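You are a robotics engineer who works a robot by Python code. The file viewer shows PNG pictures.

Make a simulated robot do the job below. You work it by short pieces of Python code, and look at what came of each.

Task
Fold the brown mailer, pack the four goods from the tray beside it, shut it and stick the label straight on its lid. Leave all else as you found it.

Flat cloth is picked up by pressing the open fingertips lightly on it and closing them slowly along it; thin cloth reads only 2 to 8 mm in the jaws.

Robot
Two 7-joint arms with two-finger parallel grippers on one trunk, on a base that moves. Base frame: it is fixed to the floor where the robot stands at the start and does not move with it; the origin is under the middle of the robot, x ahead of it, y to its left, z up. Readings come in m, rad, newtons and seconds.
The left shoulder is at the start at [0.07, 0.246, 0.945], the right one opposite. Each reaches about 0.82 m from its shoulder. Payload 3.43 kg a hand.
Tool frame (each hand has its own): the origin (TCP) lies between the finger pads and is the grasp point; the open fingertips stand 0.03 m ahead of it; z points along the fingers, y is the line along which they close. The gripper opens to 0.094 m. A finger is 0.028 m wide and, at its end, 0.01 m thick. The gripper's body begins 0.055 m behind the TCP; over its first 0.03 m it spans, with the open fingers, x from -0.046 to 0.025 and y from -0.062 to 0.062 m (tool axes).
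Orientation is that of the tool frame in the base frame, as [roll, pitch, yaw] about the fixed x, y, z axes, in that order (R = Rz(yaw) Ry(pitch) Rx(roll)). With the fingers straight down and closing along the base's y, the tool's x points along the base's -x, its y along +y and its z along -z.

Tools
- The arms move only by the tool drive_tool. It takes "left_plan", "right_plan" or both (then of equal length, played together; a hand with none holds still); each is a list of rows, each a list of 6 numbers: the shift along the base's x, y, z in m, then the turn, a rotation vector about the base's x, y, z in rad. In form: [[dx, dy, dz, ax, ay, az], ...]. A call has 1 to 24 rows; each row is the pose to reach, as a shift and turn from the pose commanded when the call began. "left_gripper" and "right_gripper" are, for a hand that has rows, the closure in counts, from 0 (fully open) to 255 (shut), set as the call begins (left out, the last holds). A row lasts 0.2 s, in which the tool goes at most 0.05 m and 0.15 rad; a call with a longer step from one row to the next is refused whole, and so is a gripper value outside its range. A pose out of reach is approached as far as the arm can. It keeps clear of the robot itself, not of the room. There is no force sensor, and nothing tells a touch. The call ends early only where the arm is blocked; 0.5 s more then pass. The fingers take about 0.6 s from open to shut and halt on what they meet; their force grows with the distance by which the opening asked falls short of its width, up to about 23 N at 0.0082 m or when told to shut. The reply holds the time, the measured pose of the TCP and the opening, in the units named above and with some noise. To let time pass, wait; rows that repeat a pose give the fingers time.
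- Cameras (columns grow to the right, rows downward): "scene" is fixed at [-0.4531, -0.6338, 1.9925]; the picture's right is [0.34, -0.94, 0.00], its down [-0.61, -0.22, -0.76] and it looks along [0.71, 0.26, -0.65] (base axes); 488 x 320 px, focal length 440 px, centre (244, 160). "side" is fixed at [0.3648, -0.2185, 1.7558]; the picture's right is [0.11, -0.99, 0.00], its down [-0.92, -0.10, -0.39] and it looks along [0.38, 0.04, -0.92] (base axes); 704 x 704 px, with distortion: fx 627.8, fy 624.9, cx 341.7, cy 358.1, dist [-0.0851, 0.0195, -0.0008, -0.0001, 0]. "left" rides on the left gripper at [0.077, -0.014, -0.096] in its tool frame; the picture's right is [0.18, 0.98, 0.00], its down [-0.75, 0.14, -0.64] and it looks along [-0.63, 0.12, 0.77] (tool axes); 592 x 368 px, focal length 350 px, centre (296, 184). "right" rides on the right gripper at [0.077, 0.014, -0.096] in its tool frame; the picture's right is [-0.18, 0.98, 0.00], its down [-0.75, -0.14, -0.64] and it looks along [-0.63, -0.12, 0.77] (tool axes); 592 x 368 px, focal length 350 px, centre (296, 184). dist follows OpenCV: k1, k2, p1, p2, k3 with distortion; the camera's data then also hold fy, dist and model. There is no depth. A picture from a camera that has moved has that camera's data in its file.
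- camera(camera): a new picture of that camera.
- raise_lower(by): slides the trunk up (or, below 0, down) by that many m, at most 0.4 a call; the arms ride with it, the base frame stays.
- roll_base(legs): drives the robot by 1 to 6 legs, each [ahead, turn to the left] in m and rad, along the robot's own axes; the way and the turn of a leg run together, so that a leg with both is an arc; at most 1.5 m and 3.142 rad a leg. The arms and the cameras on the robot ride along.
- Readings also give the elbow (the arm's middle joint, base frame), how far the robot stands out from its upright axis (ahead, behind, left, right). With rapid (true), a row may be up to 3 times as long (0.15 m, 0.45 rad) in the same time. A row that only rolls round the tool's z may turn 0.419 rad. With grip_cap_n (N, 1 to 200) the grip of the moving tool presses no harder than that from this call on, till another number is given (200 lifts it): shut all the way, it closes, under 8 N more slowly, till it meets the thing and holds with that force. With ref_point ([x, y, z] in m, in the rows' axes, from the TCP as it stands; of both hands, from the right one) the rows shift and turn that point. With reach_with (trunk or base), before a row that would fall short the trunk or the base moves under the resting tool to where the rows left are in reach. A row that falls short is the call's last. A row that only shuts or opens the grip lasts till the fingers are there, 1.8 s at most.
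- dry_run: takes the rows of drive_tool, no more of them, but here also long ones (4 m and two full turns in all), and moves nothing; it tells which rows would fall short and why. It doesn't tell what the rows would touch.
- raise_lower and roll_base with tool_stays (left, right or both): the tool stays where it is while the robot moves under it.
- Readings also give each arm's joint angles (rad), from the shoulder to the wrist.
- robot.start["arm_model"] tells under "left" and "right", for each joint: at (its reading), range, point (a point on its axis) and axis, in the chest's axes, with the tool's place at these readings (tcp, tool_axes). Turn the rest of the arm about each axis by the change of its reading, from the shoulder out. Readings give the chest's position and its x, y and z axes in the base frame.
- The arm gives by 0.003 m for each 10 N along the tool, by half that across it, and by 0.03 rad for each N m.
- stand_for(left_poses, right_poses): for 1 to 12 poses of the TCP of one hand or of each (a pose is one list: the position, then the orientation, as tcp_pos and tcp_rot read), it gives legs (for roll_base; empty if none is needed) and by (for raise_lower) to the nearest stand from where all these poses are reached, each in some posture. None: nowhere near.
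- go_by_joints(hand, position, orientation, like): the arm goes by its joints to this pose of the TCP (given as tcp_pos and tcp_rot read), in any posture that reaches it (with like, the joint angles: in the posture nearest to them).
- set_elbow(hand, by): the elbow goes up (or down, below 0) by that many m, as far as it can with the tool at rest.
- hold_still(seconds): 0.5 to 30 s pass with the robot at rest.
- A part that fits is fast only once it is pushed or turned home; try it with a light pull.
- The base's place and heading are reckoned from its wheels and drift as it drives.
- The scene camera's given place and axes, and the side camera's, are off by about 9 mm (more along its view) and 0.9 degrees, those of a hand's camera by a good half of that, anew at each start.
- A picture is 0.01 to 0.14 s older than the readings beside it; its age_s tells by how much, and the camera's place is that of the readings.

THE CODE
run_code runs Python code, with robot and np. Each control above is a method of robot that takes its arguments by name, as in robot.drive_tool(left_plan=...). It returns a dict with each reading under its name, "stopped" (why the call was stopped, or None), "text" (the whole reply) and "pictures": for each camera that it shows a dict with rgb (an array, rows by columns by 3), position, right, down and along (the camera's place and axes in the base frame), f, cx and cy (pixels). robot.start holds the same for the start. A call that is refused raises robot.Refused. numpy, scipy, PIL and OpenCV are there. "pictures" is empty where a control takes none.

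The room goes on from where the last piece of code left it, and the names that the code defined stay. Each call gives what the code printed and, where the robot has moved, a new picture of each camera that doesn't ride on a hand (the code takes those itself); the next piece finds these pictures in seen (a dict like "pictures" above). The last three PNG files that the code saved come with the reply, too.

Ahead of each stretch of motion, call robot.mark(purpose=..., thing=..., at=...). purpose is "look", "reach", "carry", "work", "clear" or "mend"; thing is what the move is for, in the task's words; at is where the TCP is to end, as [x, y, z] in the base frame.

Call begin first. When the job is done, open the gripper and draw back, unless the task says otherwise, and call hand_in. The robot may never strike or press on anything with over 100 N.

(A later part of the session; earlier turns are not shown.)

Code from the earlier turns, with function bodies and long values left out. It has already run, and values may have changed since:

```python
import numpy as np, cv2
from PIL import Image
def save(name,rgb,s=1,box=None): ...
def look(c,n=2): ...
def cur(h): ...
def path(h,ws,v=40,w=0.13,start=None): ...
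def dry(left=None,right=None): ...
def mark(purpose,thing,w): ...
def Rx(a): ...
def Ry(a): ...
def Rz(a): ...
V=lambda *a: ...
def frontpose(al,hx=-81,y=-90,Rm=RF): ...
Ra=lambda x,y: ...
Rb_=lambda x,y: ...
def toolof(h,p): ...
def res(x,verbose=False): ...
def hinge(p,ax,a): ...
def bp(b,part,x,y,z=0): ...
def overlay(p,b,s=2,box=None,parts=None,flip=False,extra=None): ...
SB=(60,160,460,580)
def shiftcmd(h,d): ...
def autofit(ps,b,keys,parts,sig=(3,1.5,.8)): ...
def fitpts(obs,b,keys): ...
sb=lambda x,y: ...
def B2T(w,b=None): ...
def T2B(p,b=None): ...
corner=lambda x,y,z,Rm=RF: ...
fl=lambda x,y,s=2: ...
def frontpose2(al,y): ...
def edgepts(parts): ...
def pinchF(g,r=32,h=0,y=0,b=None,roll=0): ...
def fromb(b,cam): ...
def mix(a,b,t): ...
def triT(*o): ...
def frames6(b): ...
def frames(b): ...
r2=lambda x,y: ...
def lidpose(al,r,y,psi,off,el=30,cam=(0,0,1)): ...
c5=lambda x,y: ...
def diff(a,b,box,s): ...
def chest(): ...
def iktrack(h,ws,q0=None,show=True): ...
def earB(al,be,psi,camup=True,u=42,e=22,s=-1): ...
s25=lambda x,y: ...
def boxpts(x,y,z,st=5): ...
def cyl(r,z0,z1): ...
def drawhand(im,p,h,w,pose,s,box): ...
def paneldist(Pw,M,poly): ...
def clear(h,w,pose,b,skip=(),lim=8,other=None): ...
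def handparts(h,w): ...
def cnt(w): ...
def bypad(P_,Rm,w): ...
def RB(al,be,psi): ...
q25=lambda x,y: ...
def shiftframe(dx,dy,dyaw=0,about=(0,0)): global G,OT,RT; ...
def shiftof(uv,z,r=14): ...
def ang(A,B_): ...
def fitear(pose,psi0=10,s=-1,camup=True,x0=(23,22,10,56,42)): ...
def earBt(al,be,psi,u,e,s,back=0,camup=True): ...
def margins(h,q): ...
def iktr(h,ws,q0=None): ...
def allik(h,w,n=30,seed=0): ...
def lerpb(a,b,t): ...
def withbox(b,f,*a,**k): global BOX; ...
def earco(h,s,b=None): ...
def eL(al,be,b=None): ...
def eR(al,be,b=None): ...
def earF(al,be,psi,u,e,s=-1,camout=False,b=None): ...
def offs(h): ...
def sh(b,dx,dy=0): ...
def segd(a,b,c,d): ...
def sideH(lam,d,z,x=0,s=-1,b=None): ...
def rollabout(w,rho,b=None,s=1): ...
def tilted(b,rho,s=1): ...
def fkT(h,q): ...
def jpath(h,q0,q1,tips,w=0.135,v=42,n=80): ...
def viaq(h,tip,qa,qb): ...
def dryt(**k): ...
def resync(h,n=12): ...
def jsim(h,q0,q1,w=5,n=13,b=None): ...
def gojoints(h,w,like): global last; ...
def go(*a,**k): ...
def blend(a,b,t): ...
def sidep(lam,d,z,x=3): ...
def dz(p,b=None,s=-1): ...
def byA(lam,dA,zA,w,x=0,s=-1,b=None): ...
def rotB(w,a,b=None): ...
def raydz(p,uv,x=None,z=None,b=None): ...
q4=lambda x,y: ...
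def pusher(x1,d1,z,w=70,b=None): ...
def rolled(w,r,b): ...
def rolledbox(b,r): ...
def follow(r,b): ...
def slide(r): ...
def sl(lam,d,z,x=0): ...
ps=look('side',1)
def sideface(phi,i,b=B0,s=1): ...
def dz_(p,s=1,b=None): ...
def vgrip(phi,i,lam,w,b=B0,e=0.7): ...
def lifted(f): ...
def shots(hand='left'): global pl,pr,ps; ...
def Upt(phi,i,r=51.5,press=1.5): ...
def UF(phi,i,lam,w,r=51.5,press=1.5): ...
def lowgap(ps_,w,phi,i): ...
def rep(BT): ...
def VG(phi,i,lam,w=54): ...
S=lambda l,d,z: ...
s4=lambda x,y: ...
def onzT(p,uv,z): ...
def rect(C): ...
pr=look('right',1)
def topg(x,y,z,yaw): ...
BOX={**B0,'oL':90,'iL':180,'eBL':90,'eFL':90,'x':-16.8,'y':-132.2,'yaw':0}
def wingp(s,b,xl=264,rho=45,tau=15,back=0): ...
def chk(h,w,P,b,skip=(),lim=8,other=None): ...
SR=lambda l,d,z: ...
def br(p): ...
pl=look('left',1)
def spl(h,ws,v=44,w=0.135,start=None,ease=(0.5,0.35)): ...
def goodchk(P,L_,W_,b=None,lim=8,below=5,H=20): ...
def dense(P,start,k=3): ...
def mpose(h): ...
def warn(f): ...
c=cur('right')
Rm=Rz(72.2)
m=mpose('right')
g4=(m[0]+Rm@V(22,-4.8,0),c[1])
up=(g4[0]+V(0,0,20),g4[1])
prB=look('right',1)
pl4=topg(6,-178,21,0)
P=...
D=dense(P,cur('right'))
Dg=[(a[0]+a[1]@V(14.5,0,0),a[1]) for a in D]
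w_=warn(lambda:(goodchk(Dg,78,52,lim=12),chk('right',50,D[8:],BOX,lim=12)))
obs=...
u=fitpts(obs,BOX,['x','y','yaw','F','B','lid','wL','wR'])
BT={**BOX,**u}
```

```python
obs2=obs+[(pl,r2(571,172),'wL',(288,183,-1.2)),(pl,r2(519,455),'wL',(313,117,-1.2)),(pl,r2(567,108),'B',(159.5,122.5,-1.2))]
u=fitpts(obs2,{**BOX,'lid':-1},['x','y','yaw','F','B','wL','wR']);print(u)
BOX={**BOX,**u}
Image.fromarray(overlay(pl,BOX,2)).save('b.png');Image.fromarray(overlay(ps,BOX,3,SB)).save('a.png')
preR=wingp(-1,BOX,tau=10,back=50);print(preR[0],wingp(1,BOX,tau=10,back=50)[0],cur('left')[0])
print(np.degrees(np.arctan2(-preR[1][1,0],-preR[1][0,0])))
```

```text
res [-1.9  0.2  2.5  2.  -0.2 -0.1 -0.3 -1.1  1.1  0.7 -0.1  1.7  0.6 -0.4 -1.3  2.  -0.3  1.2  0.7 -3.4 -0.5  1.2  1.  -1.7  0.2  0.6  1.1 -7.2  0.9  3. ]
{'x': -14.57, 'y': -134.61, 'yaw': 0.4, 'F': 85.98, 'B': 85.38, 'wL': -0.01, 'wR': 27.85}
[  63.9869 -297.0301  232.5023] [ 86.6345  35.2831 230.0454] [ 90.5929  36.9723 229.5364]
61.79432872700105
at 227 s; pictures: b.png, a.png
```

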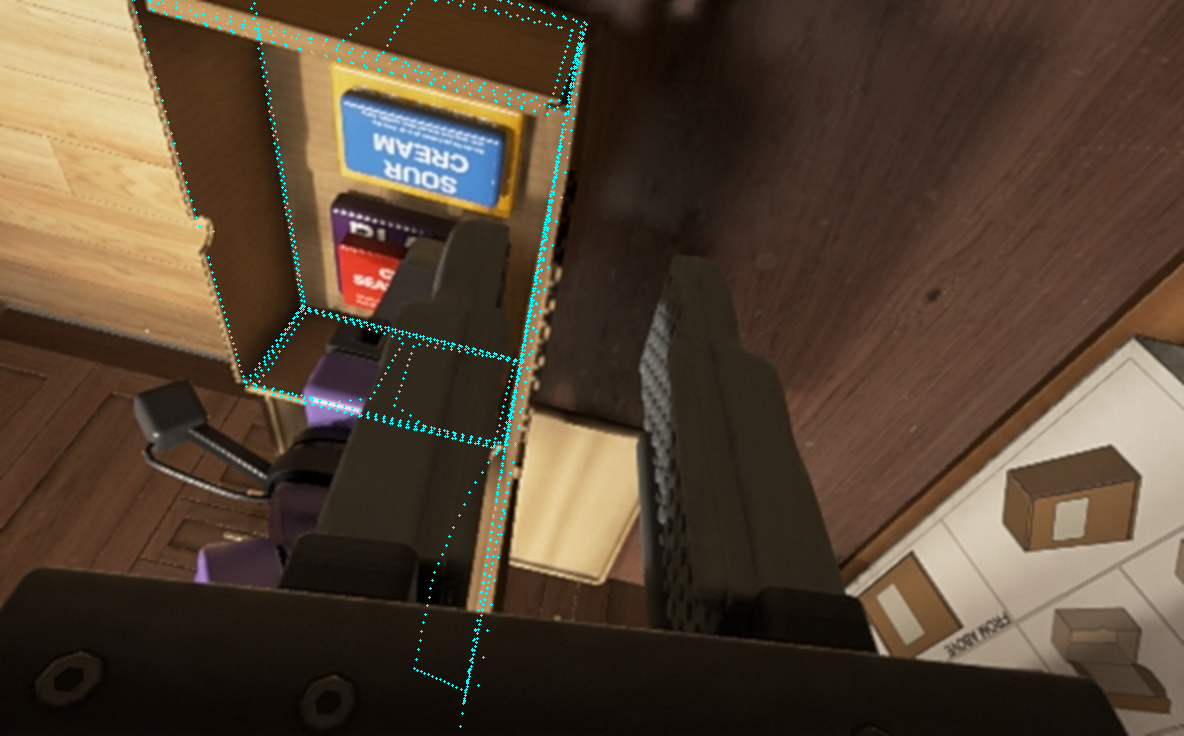

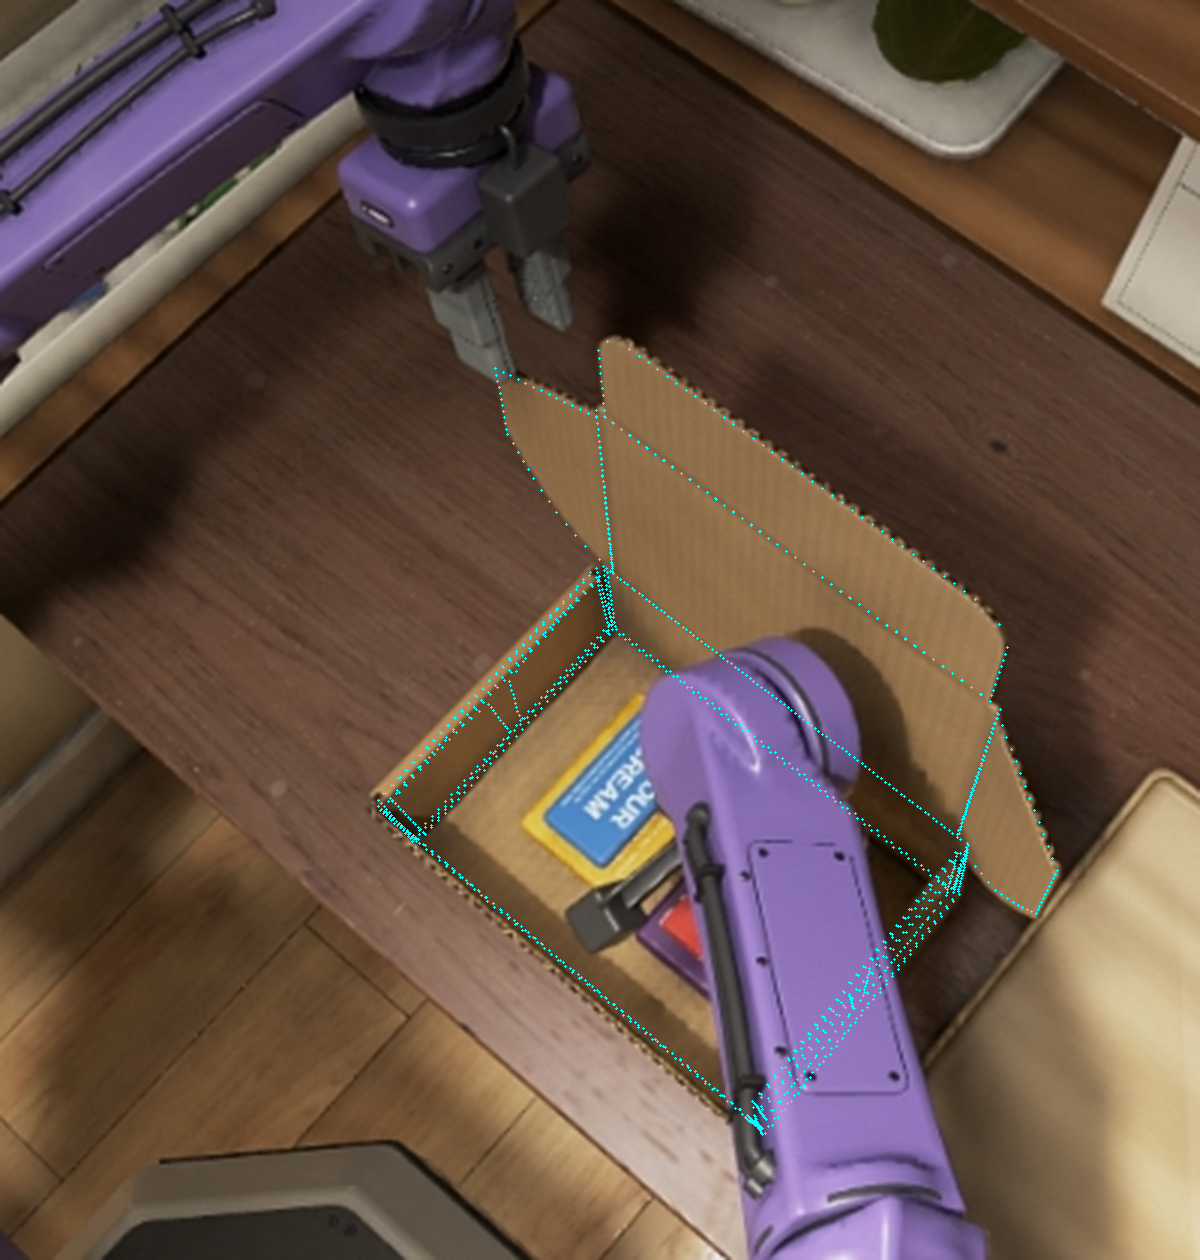

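```python
BOX.update(x=-15.5,y=-133,yaw=0.3,F=85,B=85,wR=27.5,wL=0)
preR=wingp(-1,BOX,tau=10,back=50)
o=lambda t:blend(pl4,preR,t)[1]
P=spl('right',[topg(5,-178,50,0),(V(-2,-195,115),o(.2)),(V(-2,-245,190),o(.55)),(V(22,-288,238),o(.85)),(V(52,-298,243),o(1)),preR],start=pl4)
D=dense(P,pl4);print(len(P))
w_=warn(lambda:chk('right',60,D[3:],BOX,lim=10,other=('left',30,[cur('left')])))
E=iktr('right',P);print(E[0].max(),E[1][-1].round(2))
if not w_:
    mark('clear','chili seasoning',topg(0,-190,110,0))
    go(right=[pl4],rg=cnt(62),quiet=True)
    go(right=P[:3],quiet=True)
    mark('reach','right wing of the lid',wingp(-1,BOX,tau=10))
    go(right=P[3:],rg=cnt(30))
    shots('right')
    Image.fromarray(overlay(pr,BOX,2)).save('b.png')
```

```text
11
0.0002978262426518453 [ 2.25  0.55  1.2   1.04 -0.09 -2.3   0.25]
left tip [ 91.2  37.  227.8] off [ 0.6  0.  -1.7] rot off [ 0.  -0.4 -0.3] w 0.0303 q [2.103, 0.058, 1.192, 0.452, 0.19, -2.524, -0.089] elbow [-180.  163.  319.]
right tip [  63.4 -294.9  232.6] off [-1.2  0.8  0.1] rot off [ 0.2 -0.   0. ] w 0.0301 q [2.253, 0.555, 1.201, 1.04, -0.089, -2.297, 0.25] elbow [-225. -445.  341.]
t 231.0
at 231 s; pictures: scene, side, a.png, b.png
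```

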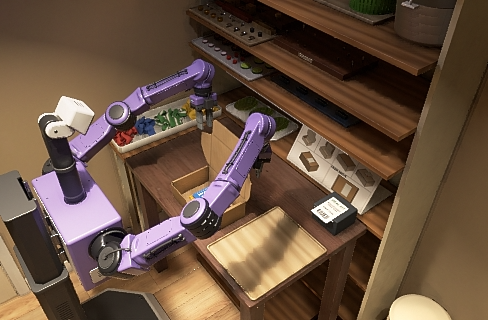

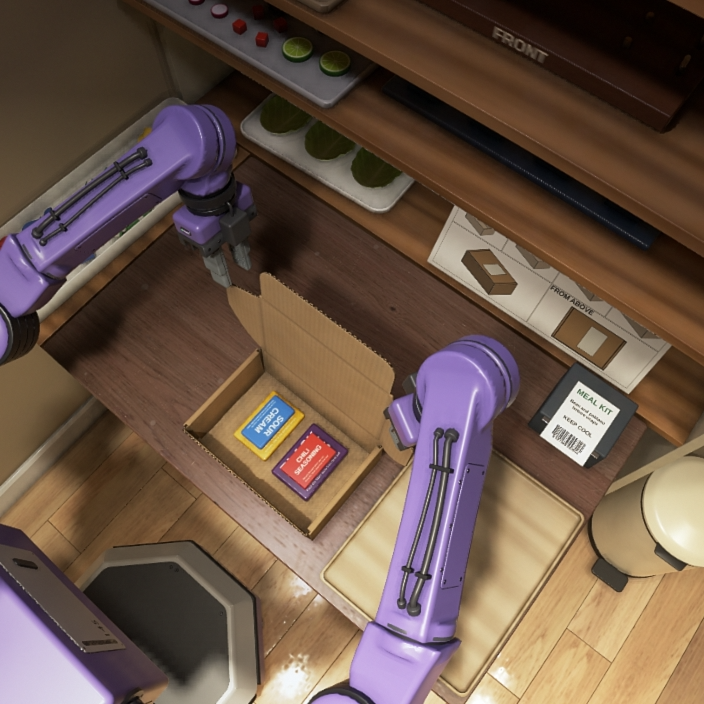

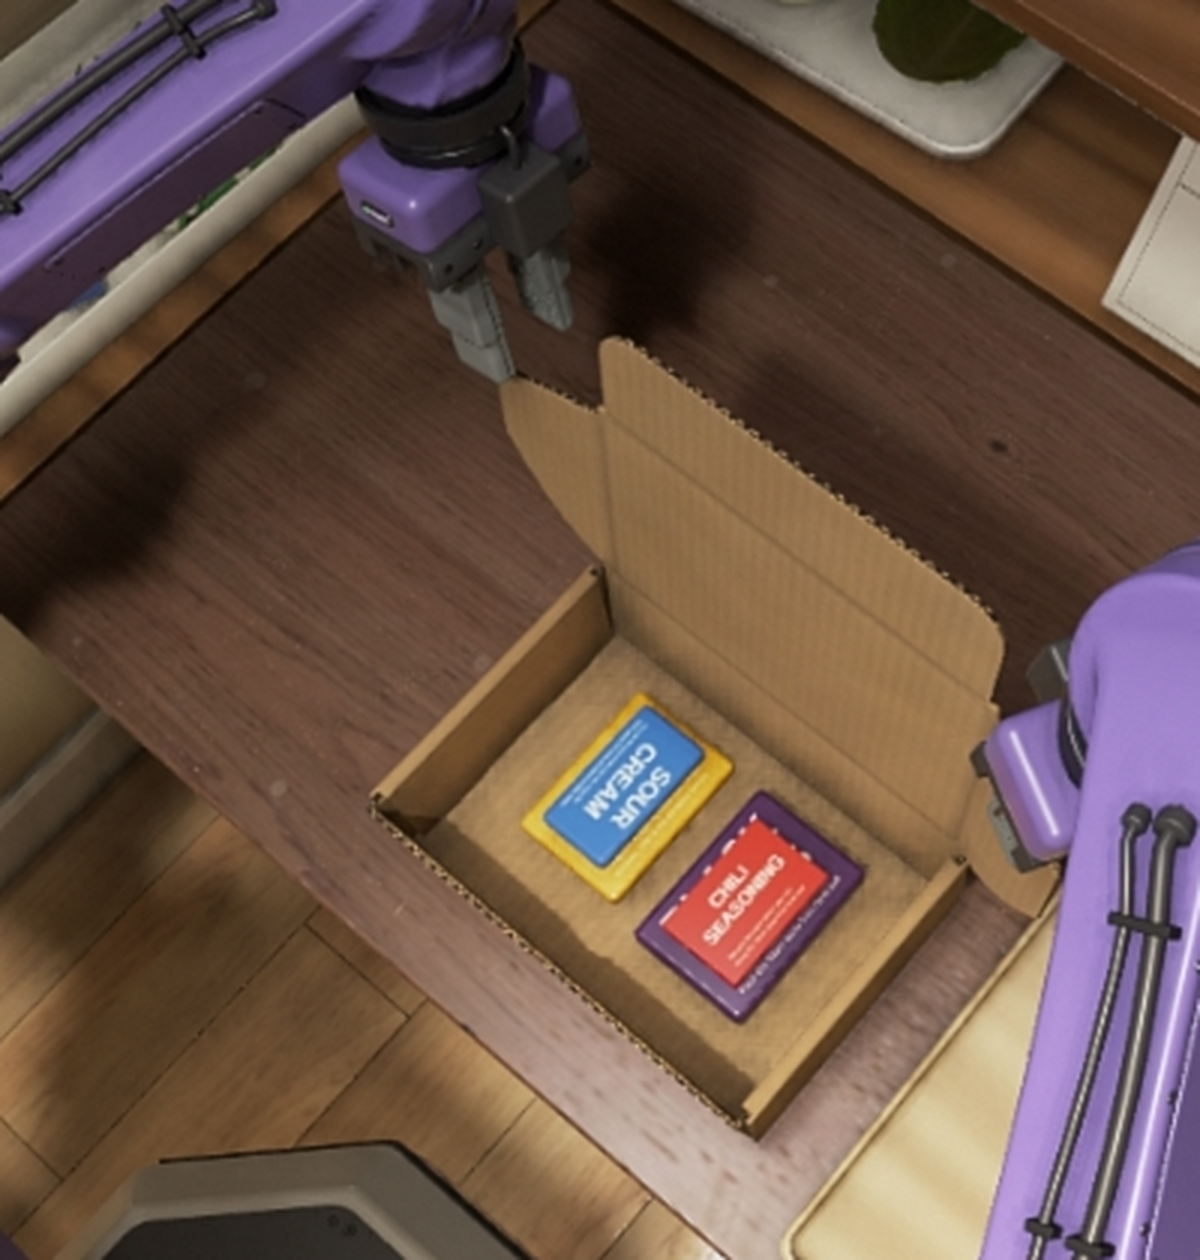

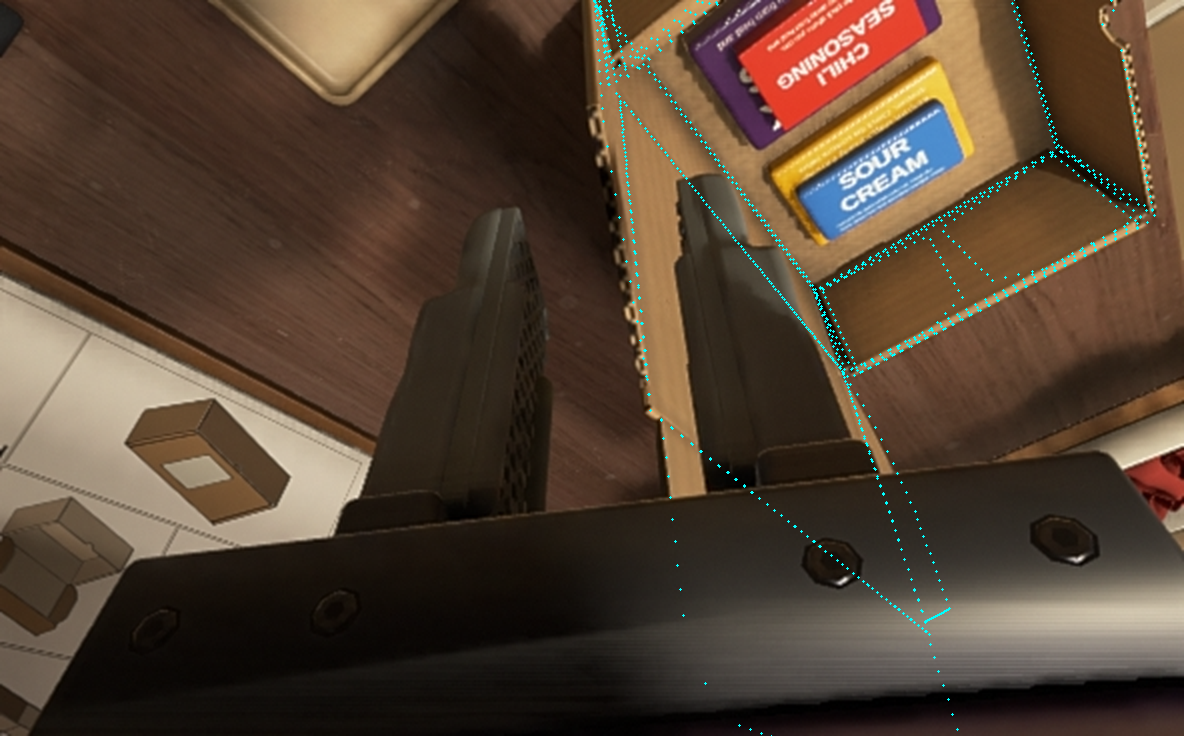

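```python
TAU=9
def st_(wf,a): return {**BOX,'wL':BOX['wL']+(96-BOX['wL'])*wf,'wR':BOX['wR']+(96-BOX['wR'])*wf,'lid':a+90-BOX['B']}
a0=BOX['B']+BOX['lid']-90
seq=[(f,a0) for f in (0.04,0.115,0.19,0.265,0.34,0.415,0.49,0.565,0.64,0.715,0.79)]+[(0.86,a0+2),(0.925,a0+5),(0.975,a0+9),(1,a0+14)]
seq2=[(1,a) for a in (14,20,26,32,37,41,43)]
WL=[wingp(1,st_(*s_),tau=TAU) for s_ in seq+seq2];WR=[wingp(-1,st_(*s_),tau=TAU) for s_ in seq+seq2]
gL=wingp(1,BOX,tau=TAU);gR=wingp(-1,BOX,tau=TAU)
AL=path('left',[wingp(1,BOX,tau=TAU,back=38),wingp(1,BOX,tau=TAU,back=12),gL],v=28);AR=path('right',[wingp(-1,BOX,tau=TAU,back=38),wingp(-1,BOX,tau=TAU,back=12),gR],v=28)
for h,A,W,k in(('left',AL,WL,'wL'),('right',AR,WR,'wR')):
    E,Q,EL,_=iktr(h,A+W);print(h,E.max().round(2),Q[-1].round(2),EL[-1].round(0))
    for w_,s_ in list(zip(W,seq+seq2))[::3]:
        c=clear(h,7,w_,st_(*s_),skip=(k,),lim=10)
        if c: print(s_,c)
print(len(AL),len(AR));print(dryt(left=(AL+WL)[1:][-24:],right=(AR+WR)[1:][-24:]))
```

```text
left 0.0 [ 2.96  0.11  0.79  2.28 -1.38 -0.86  2.31] [-365.  186.  463.]
(1, 14) ['knob/tuck 9']
(1, 32) ['knob/tuck 9']
(1, 43) ['knob/tuck 9']
right 0.0 [ 2.8   0.88  0.7   2.51 -1.62 -1.25  2.09] [-346. -528.  361.]
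(1, 14) ['knob/tuck 9']
(1, 32) ['knob/tuck 9']
(1, 43) ['knob/tuck 9']
3 3
every row is in reach
at 231 s; pictures: scene, side
```

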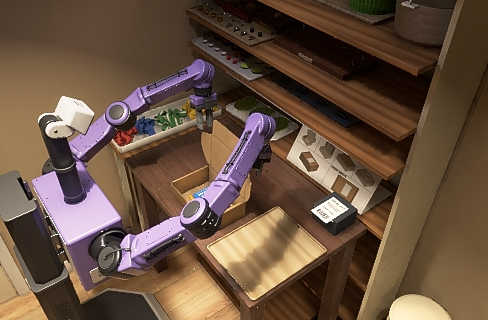

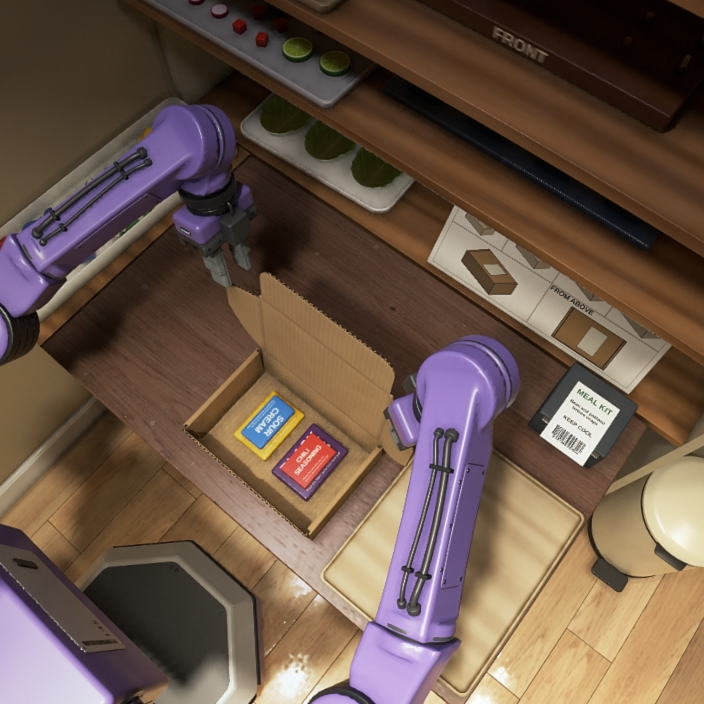

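```python
mark('reach','wings of the lid',gR)
go(left=AL,right=AR,lg=cnt(30),rg=cnt(30),grip_cap_n=200,quiet=True)
go(left=[gL]*2,right=[gR]*2,lg=255,rg=255)
shots('both')
```

```text
left tip [ 83.2  29.8 181.5] off [0.8 1.7 0.5] rot off [ 0.1 -0.4 -0.4] w 0.0062 q [2.119, 0.218, 1.178, 0.836, -0.061, -2.169, -0.218] elbow [-187.  211.  325.]
right tip [  64.2 -285.9  183.3] off [0.8 2.2 0.2] rot off [ 0.1  0.1 -0.1] w 0.0065 q [2.18, 0.62, 1.23, 1.189, -0.237, -2.155, 0.227] elbow [-221. -458.  318.]
t 232.9
at 233 s; pictures: scene, side, a.png, b.png
```

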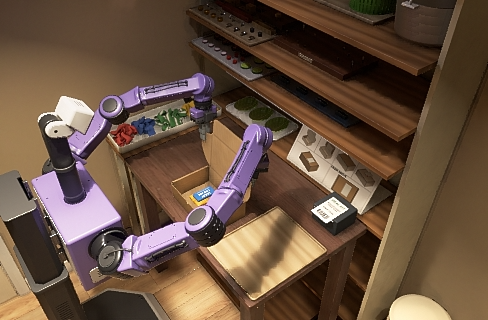

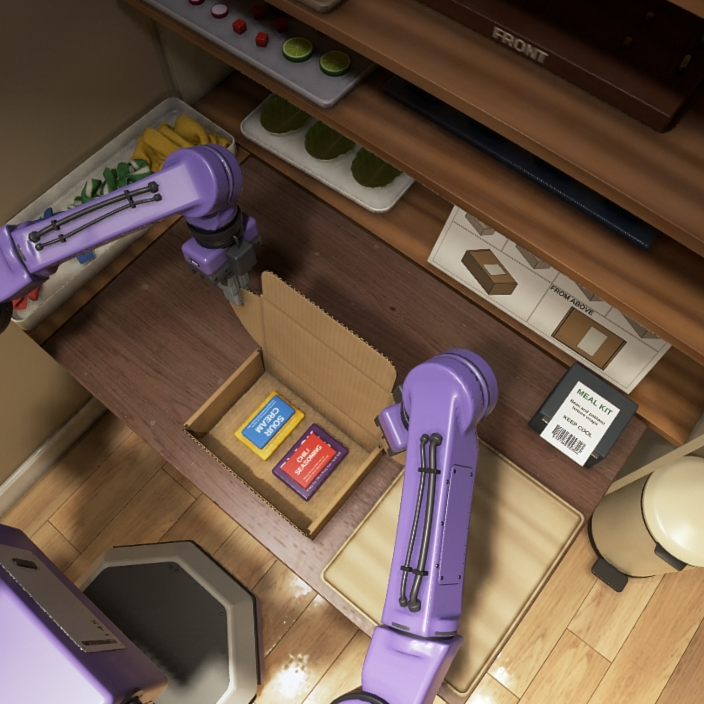

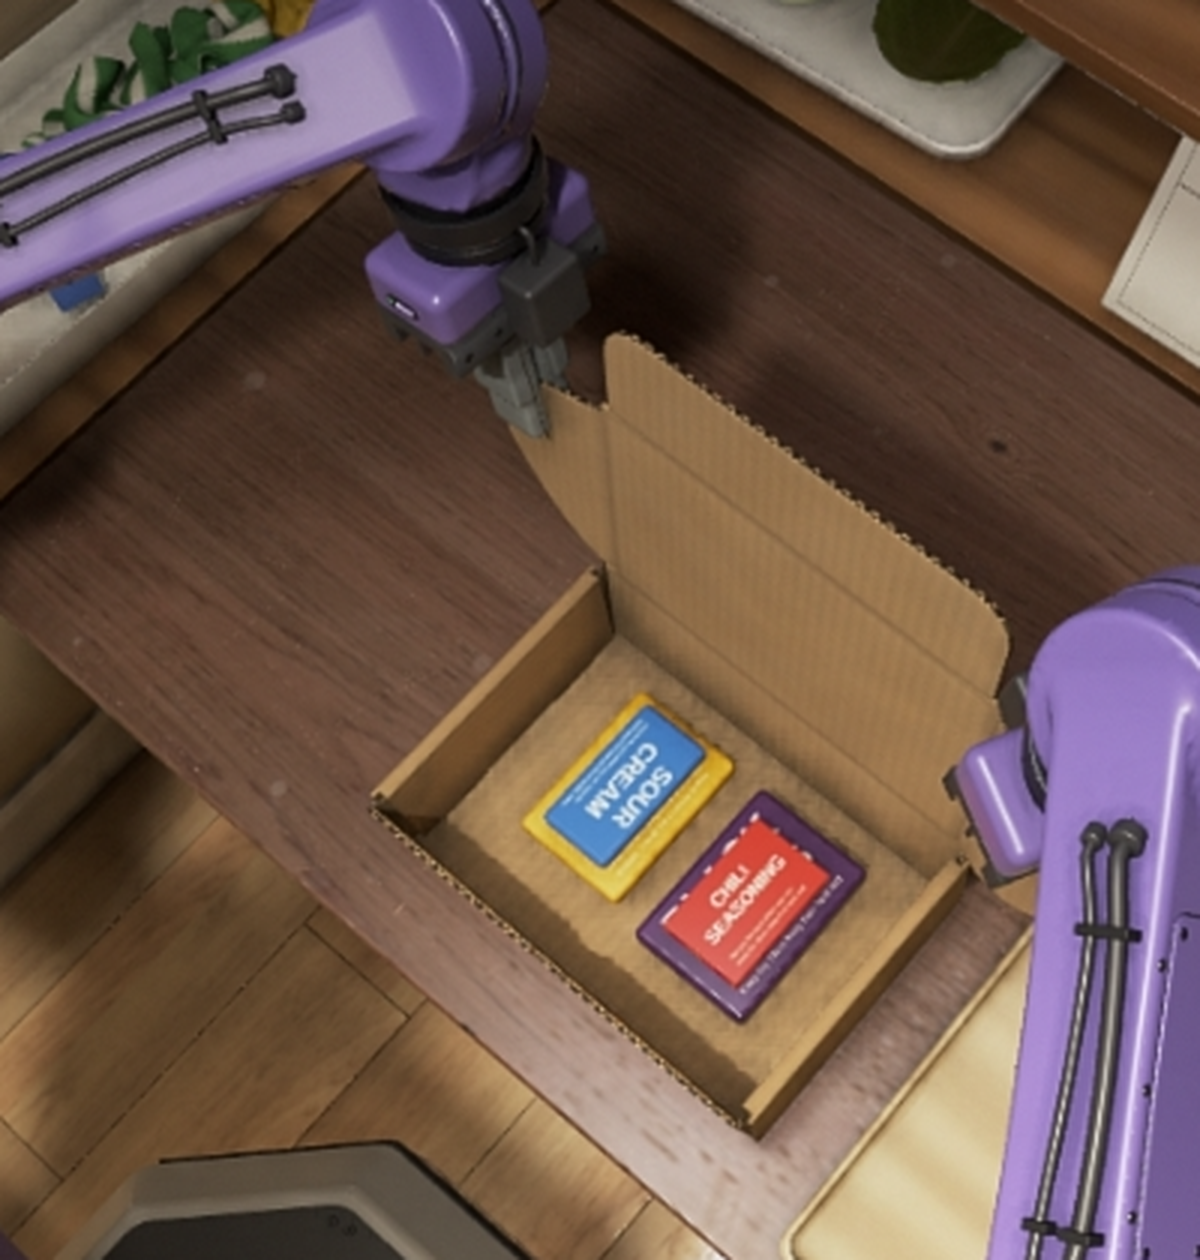

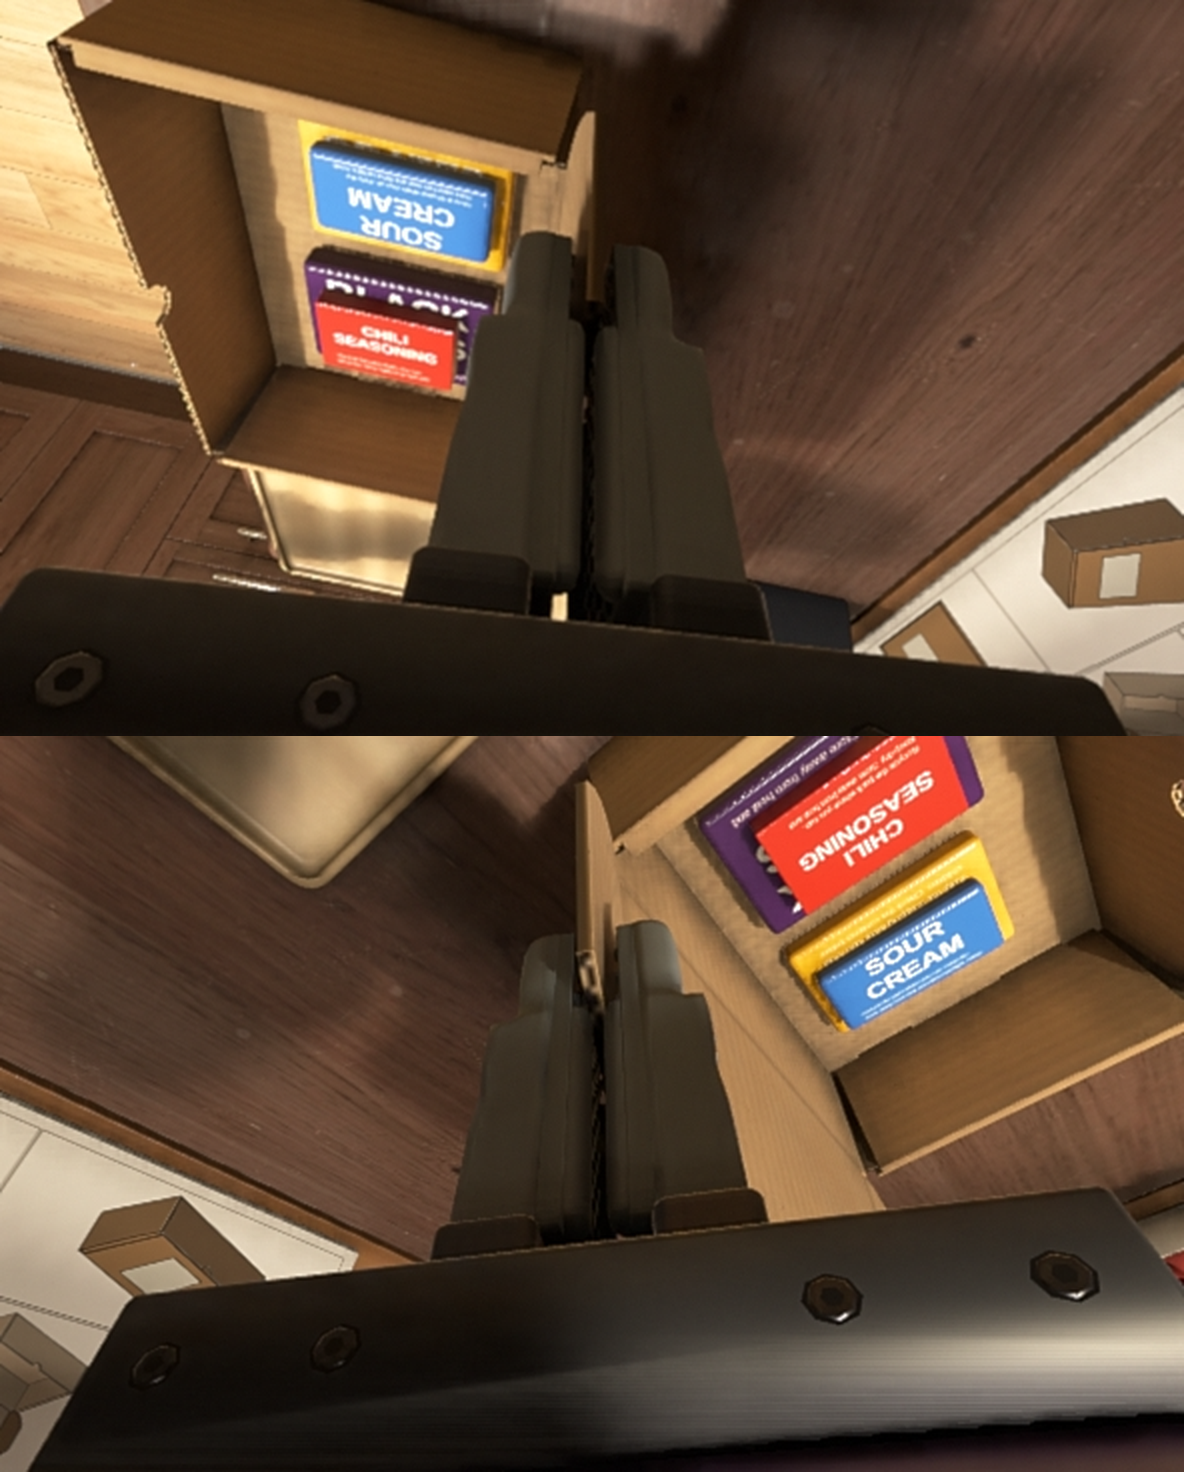

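```python
mark('work','wings of the lid: fold in',WR[len(seq)-1])
go(left=WL[:len(seq)],right=WR[:len(seq)])
BT=st_(*seq[-1]);print(seq[-1])
shots('both');Image.fromarray(overlay(ps,BT,3,SB)).save('c.png')
```

```text
left tip [ 12.3 -22.7 174.7] off [-0.6 -0.7  0.5] rot off [ 0.1  0.3 -0.6] w 0.0062 q [2.71, 0.129, 0.75, 1.574, -0.239, -1.36, 1.323] elbow [-296.  195.  433.]
right tip [  12.8 -243.9  176.9] off [-1.2 -0.2  2.7] rot off [-0.2 -0.4  0.1] w 0.0065 q [2.601, 0.656, 0.909, 1.775, -0.581, -1.597, 1.44] elbow [-293. -474.  382.]
t 237.3
(1, 8)
at 237 s; pictures: scene, side, a.png, b.png, c.png
```

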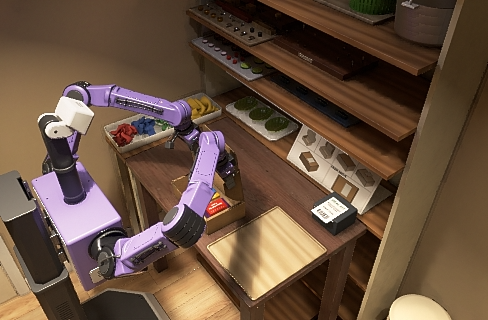

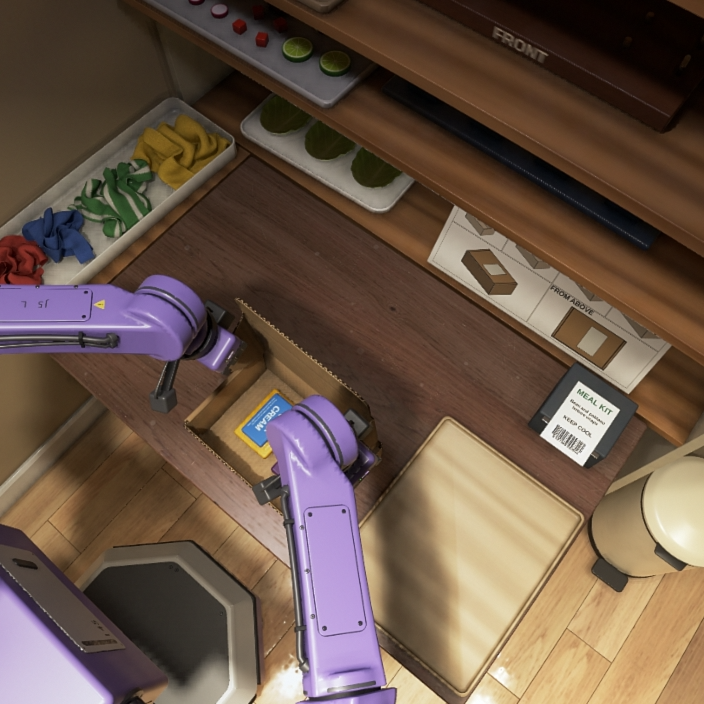

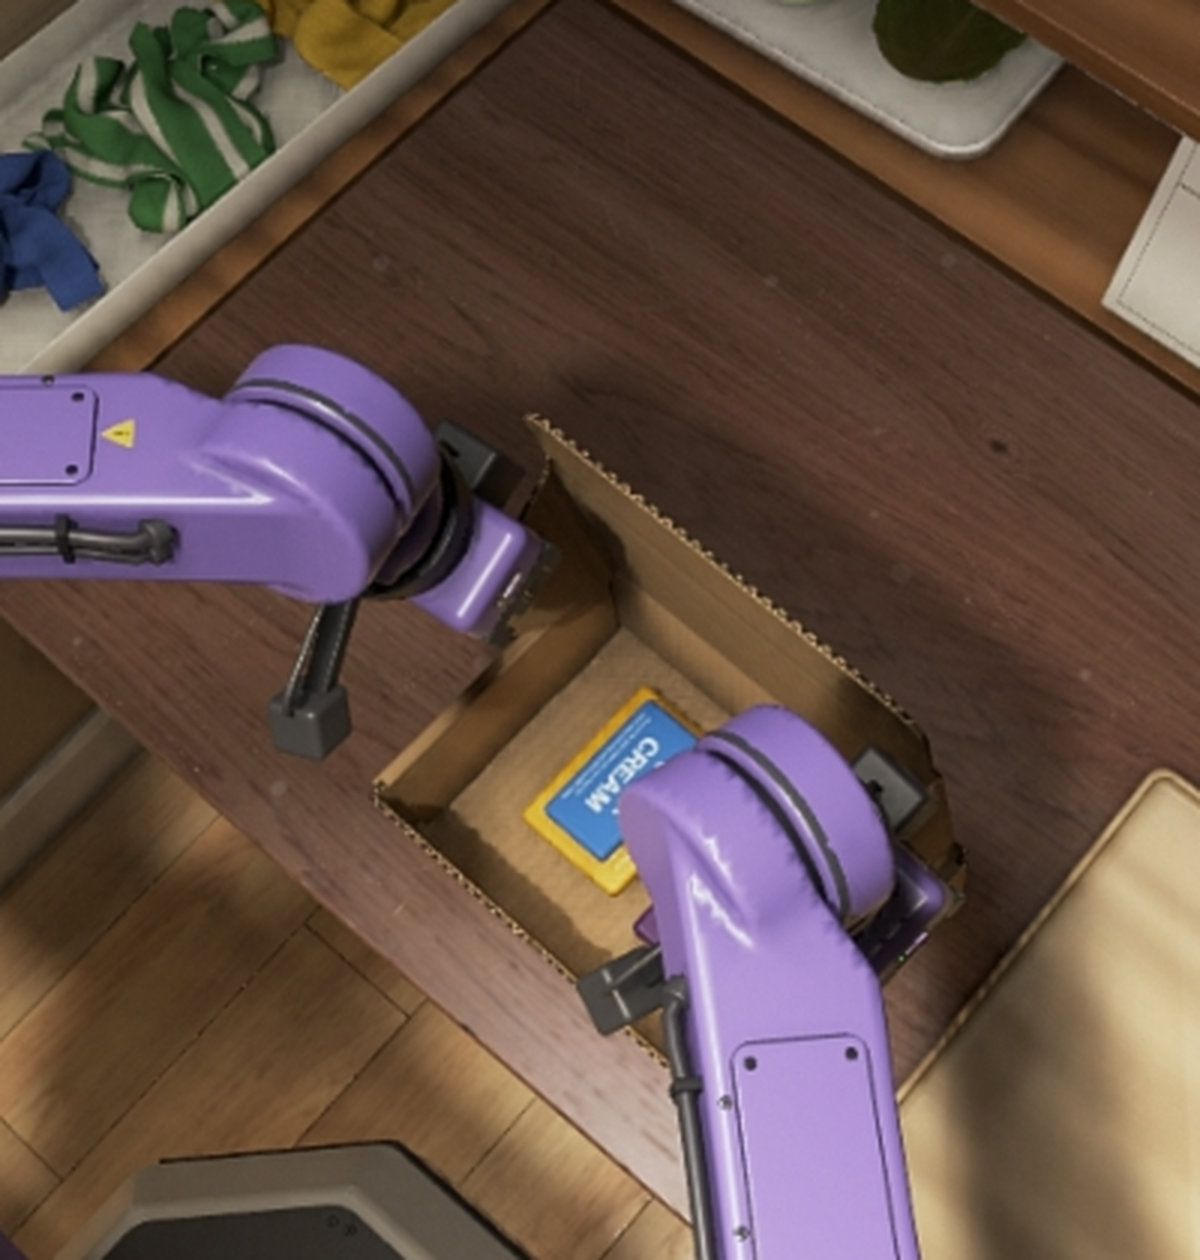

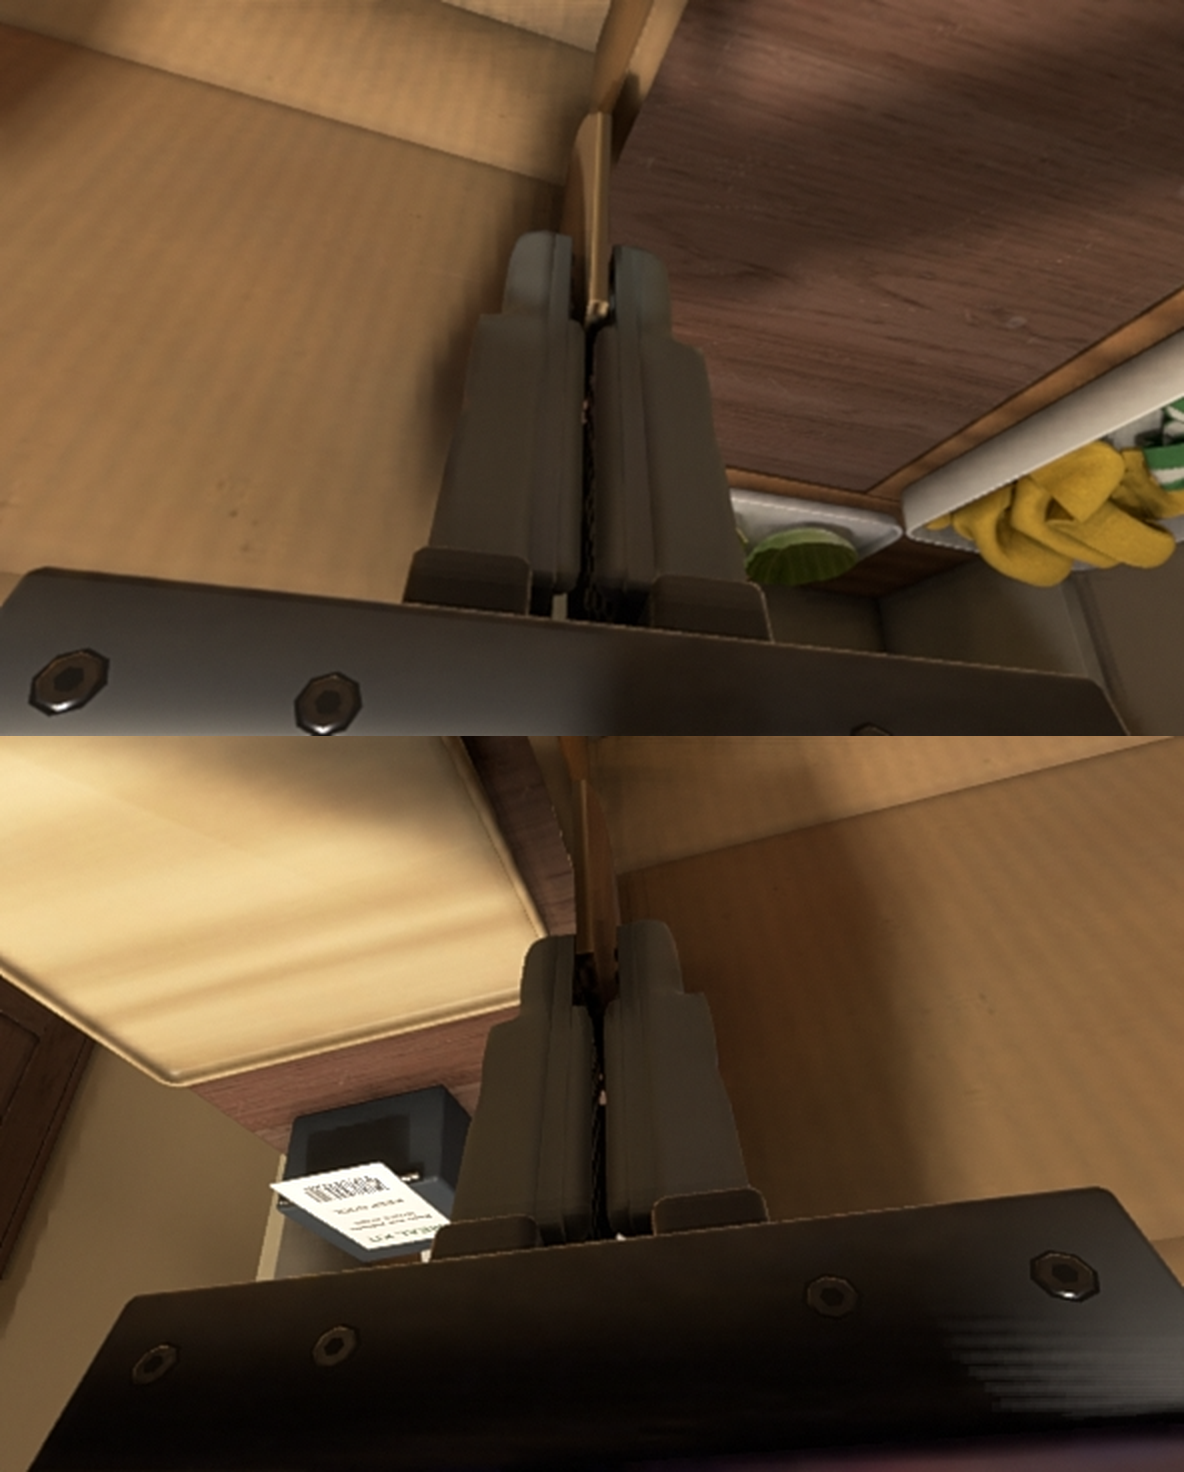

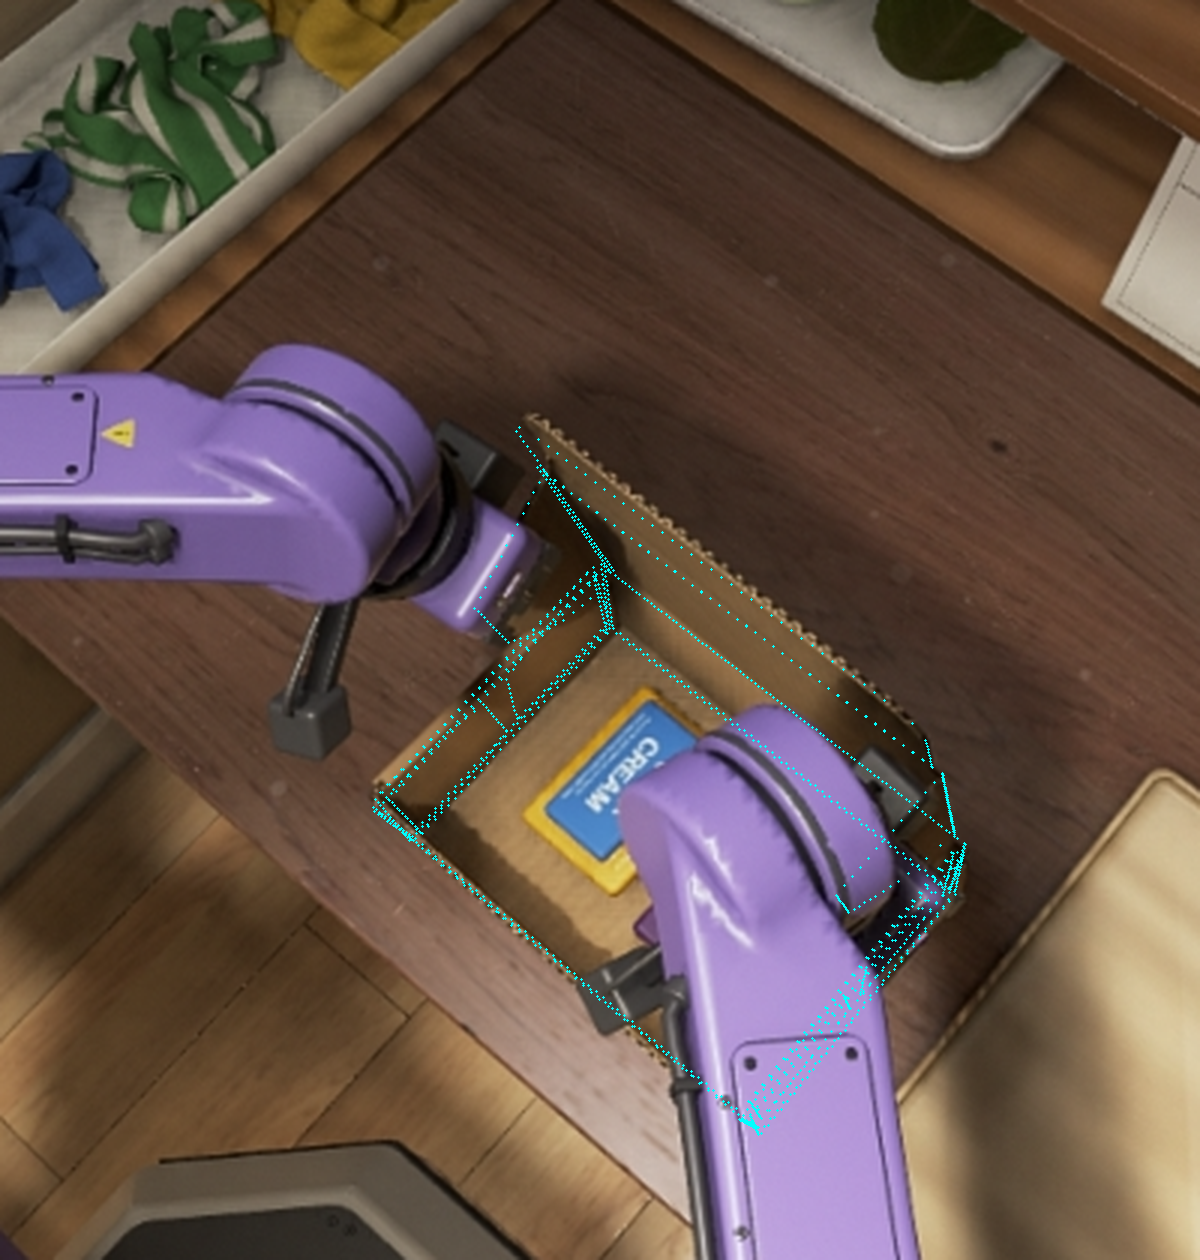

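```python
prLab2=pr
def st2(a,dx): return {**st_(1,a),'x':BOX['x']+dx}
seq2=[(11,3,.3),(16,10,.6),(22,20,1),(28,31,1),(34,42,1),(39,51,1),(43,57,1),(45,60,1)]
WL2=[wingp(1,st2(a,dx),tau=TAU,rho=45+3*f) for a,dx,f in seq2];WR2=[wingp(-1,st2(a,dx),tau=TAU,rho=45-1.5*f) for a,dx,f in seq2]
for h,W in(('left',WL2),('right',WR2)):
    E,Q,EL,_=iktr(h,W+[(W[-1][0]-45*W[-1][1][:,2],W[-1][1])]);print(h,E.max().round(2),Q[-2:].round(2),EL[-1].round(0))
print(clear('left',7,WL2[-1],st2(45,60),skip=('wL',),lim=20))
mark('work','lid of the mailer: swing the wings in',WR2[-1])
go(left=WL2[:4],right=WR2[:4])
if max(abs(mpose(h)[0]-cur(h)[0]).max() for h in('left','right'))<4:
    go(left=WL2[4:],right=WR2[4:])
BT=st2(45,60)
shots('both');Image.fromarray(overlay(ps,BT,3,SB)).save('c.png')
```

```text
left 0.0 [[ 2.96 -0.11  0.62  2.13 -1.48 -0.61  2.3 ]
 [ 2.95  0.12  0.77  2.21 -1.38 -0.87  2.26]] [-363.  190.  462.]
right 0.0 [[ 2.64  0.82  0.73  2.33 -1.75 -1.18  2.05]
 [ 2.77  0.88  0.75  2.42 -1.61 -1.25  2.03]] [-343. -526.  360.]
['knob/tuck 12']
left tip [ 11.7 -22.8 148. ] off [ 0.1 -0.3  1.2] rot off [ 0.5  0.2 -0.3] w 0.0062 q [2.848, 0.129, 0.73, 1.93, -0.791, -0.916, 1.618] elbow [-335.  192.  454.]
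right tip [  14.3 -245.3  152. ] off [-2.3 -1.3  3. ] rot off [-0.  -0.4 -0.2] w 0.0065 q [2.686, 0.789, 0.831, 2.128, -1.138, -1.283, 1.663] elbow [-318. -506.  367.]
t 239.0
left tip [ 23.4 -22.4 119.3] off [-0.7  0.2  2.1] rot off [0.3 0.3 0.1] w 0.0062 q [2.866, 0.012, 0.682, 2.126, -1.496, -0.768, 2.299] elbow [-336.  162.  455.]
right tip [  26.6 -243.8  122.4] off [-1.8  0.2  2.1] rot off [-0.2 -0.3 -0.1] w 0.0065 q [2.627, 0.838, 0.749, 2.34, -1.752, -1.206, 2.058] elbow [-311. -519.  352.]
t 240.3
at 240 s; pictures: scene, side, a.png, b.png, c.png
```

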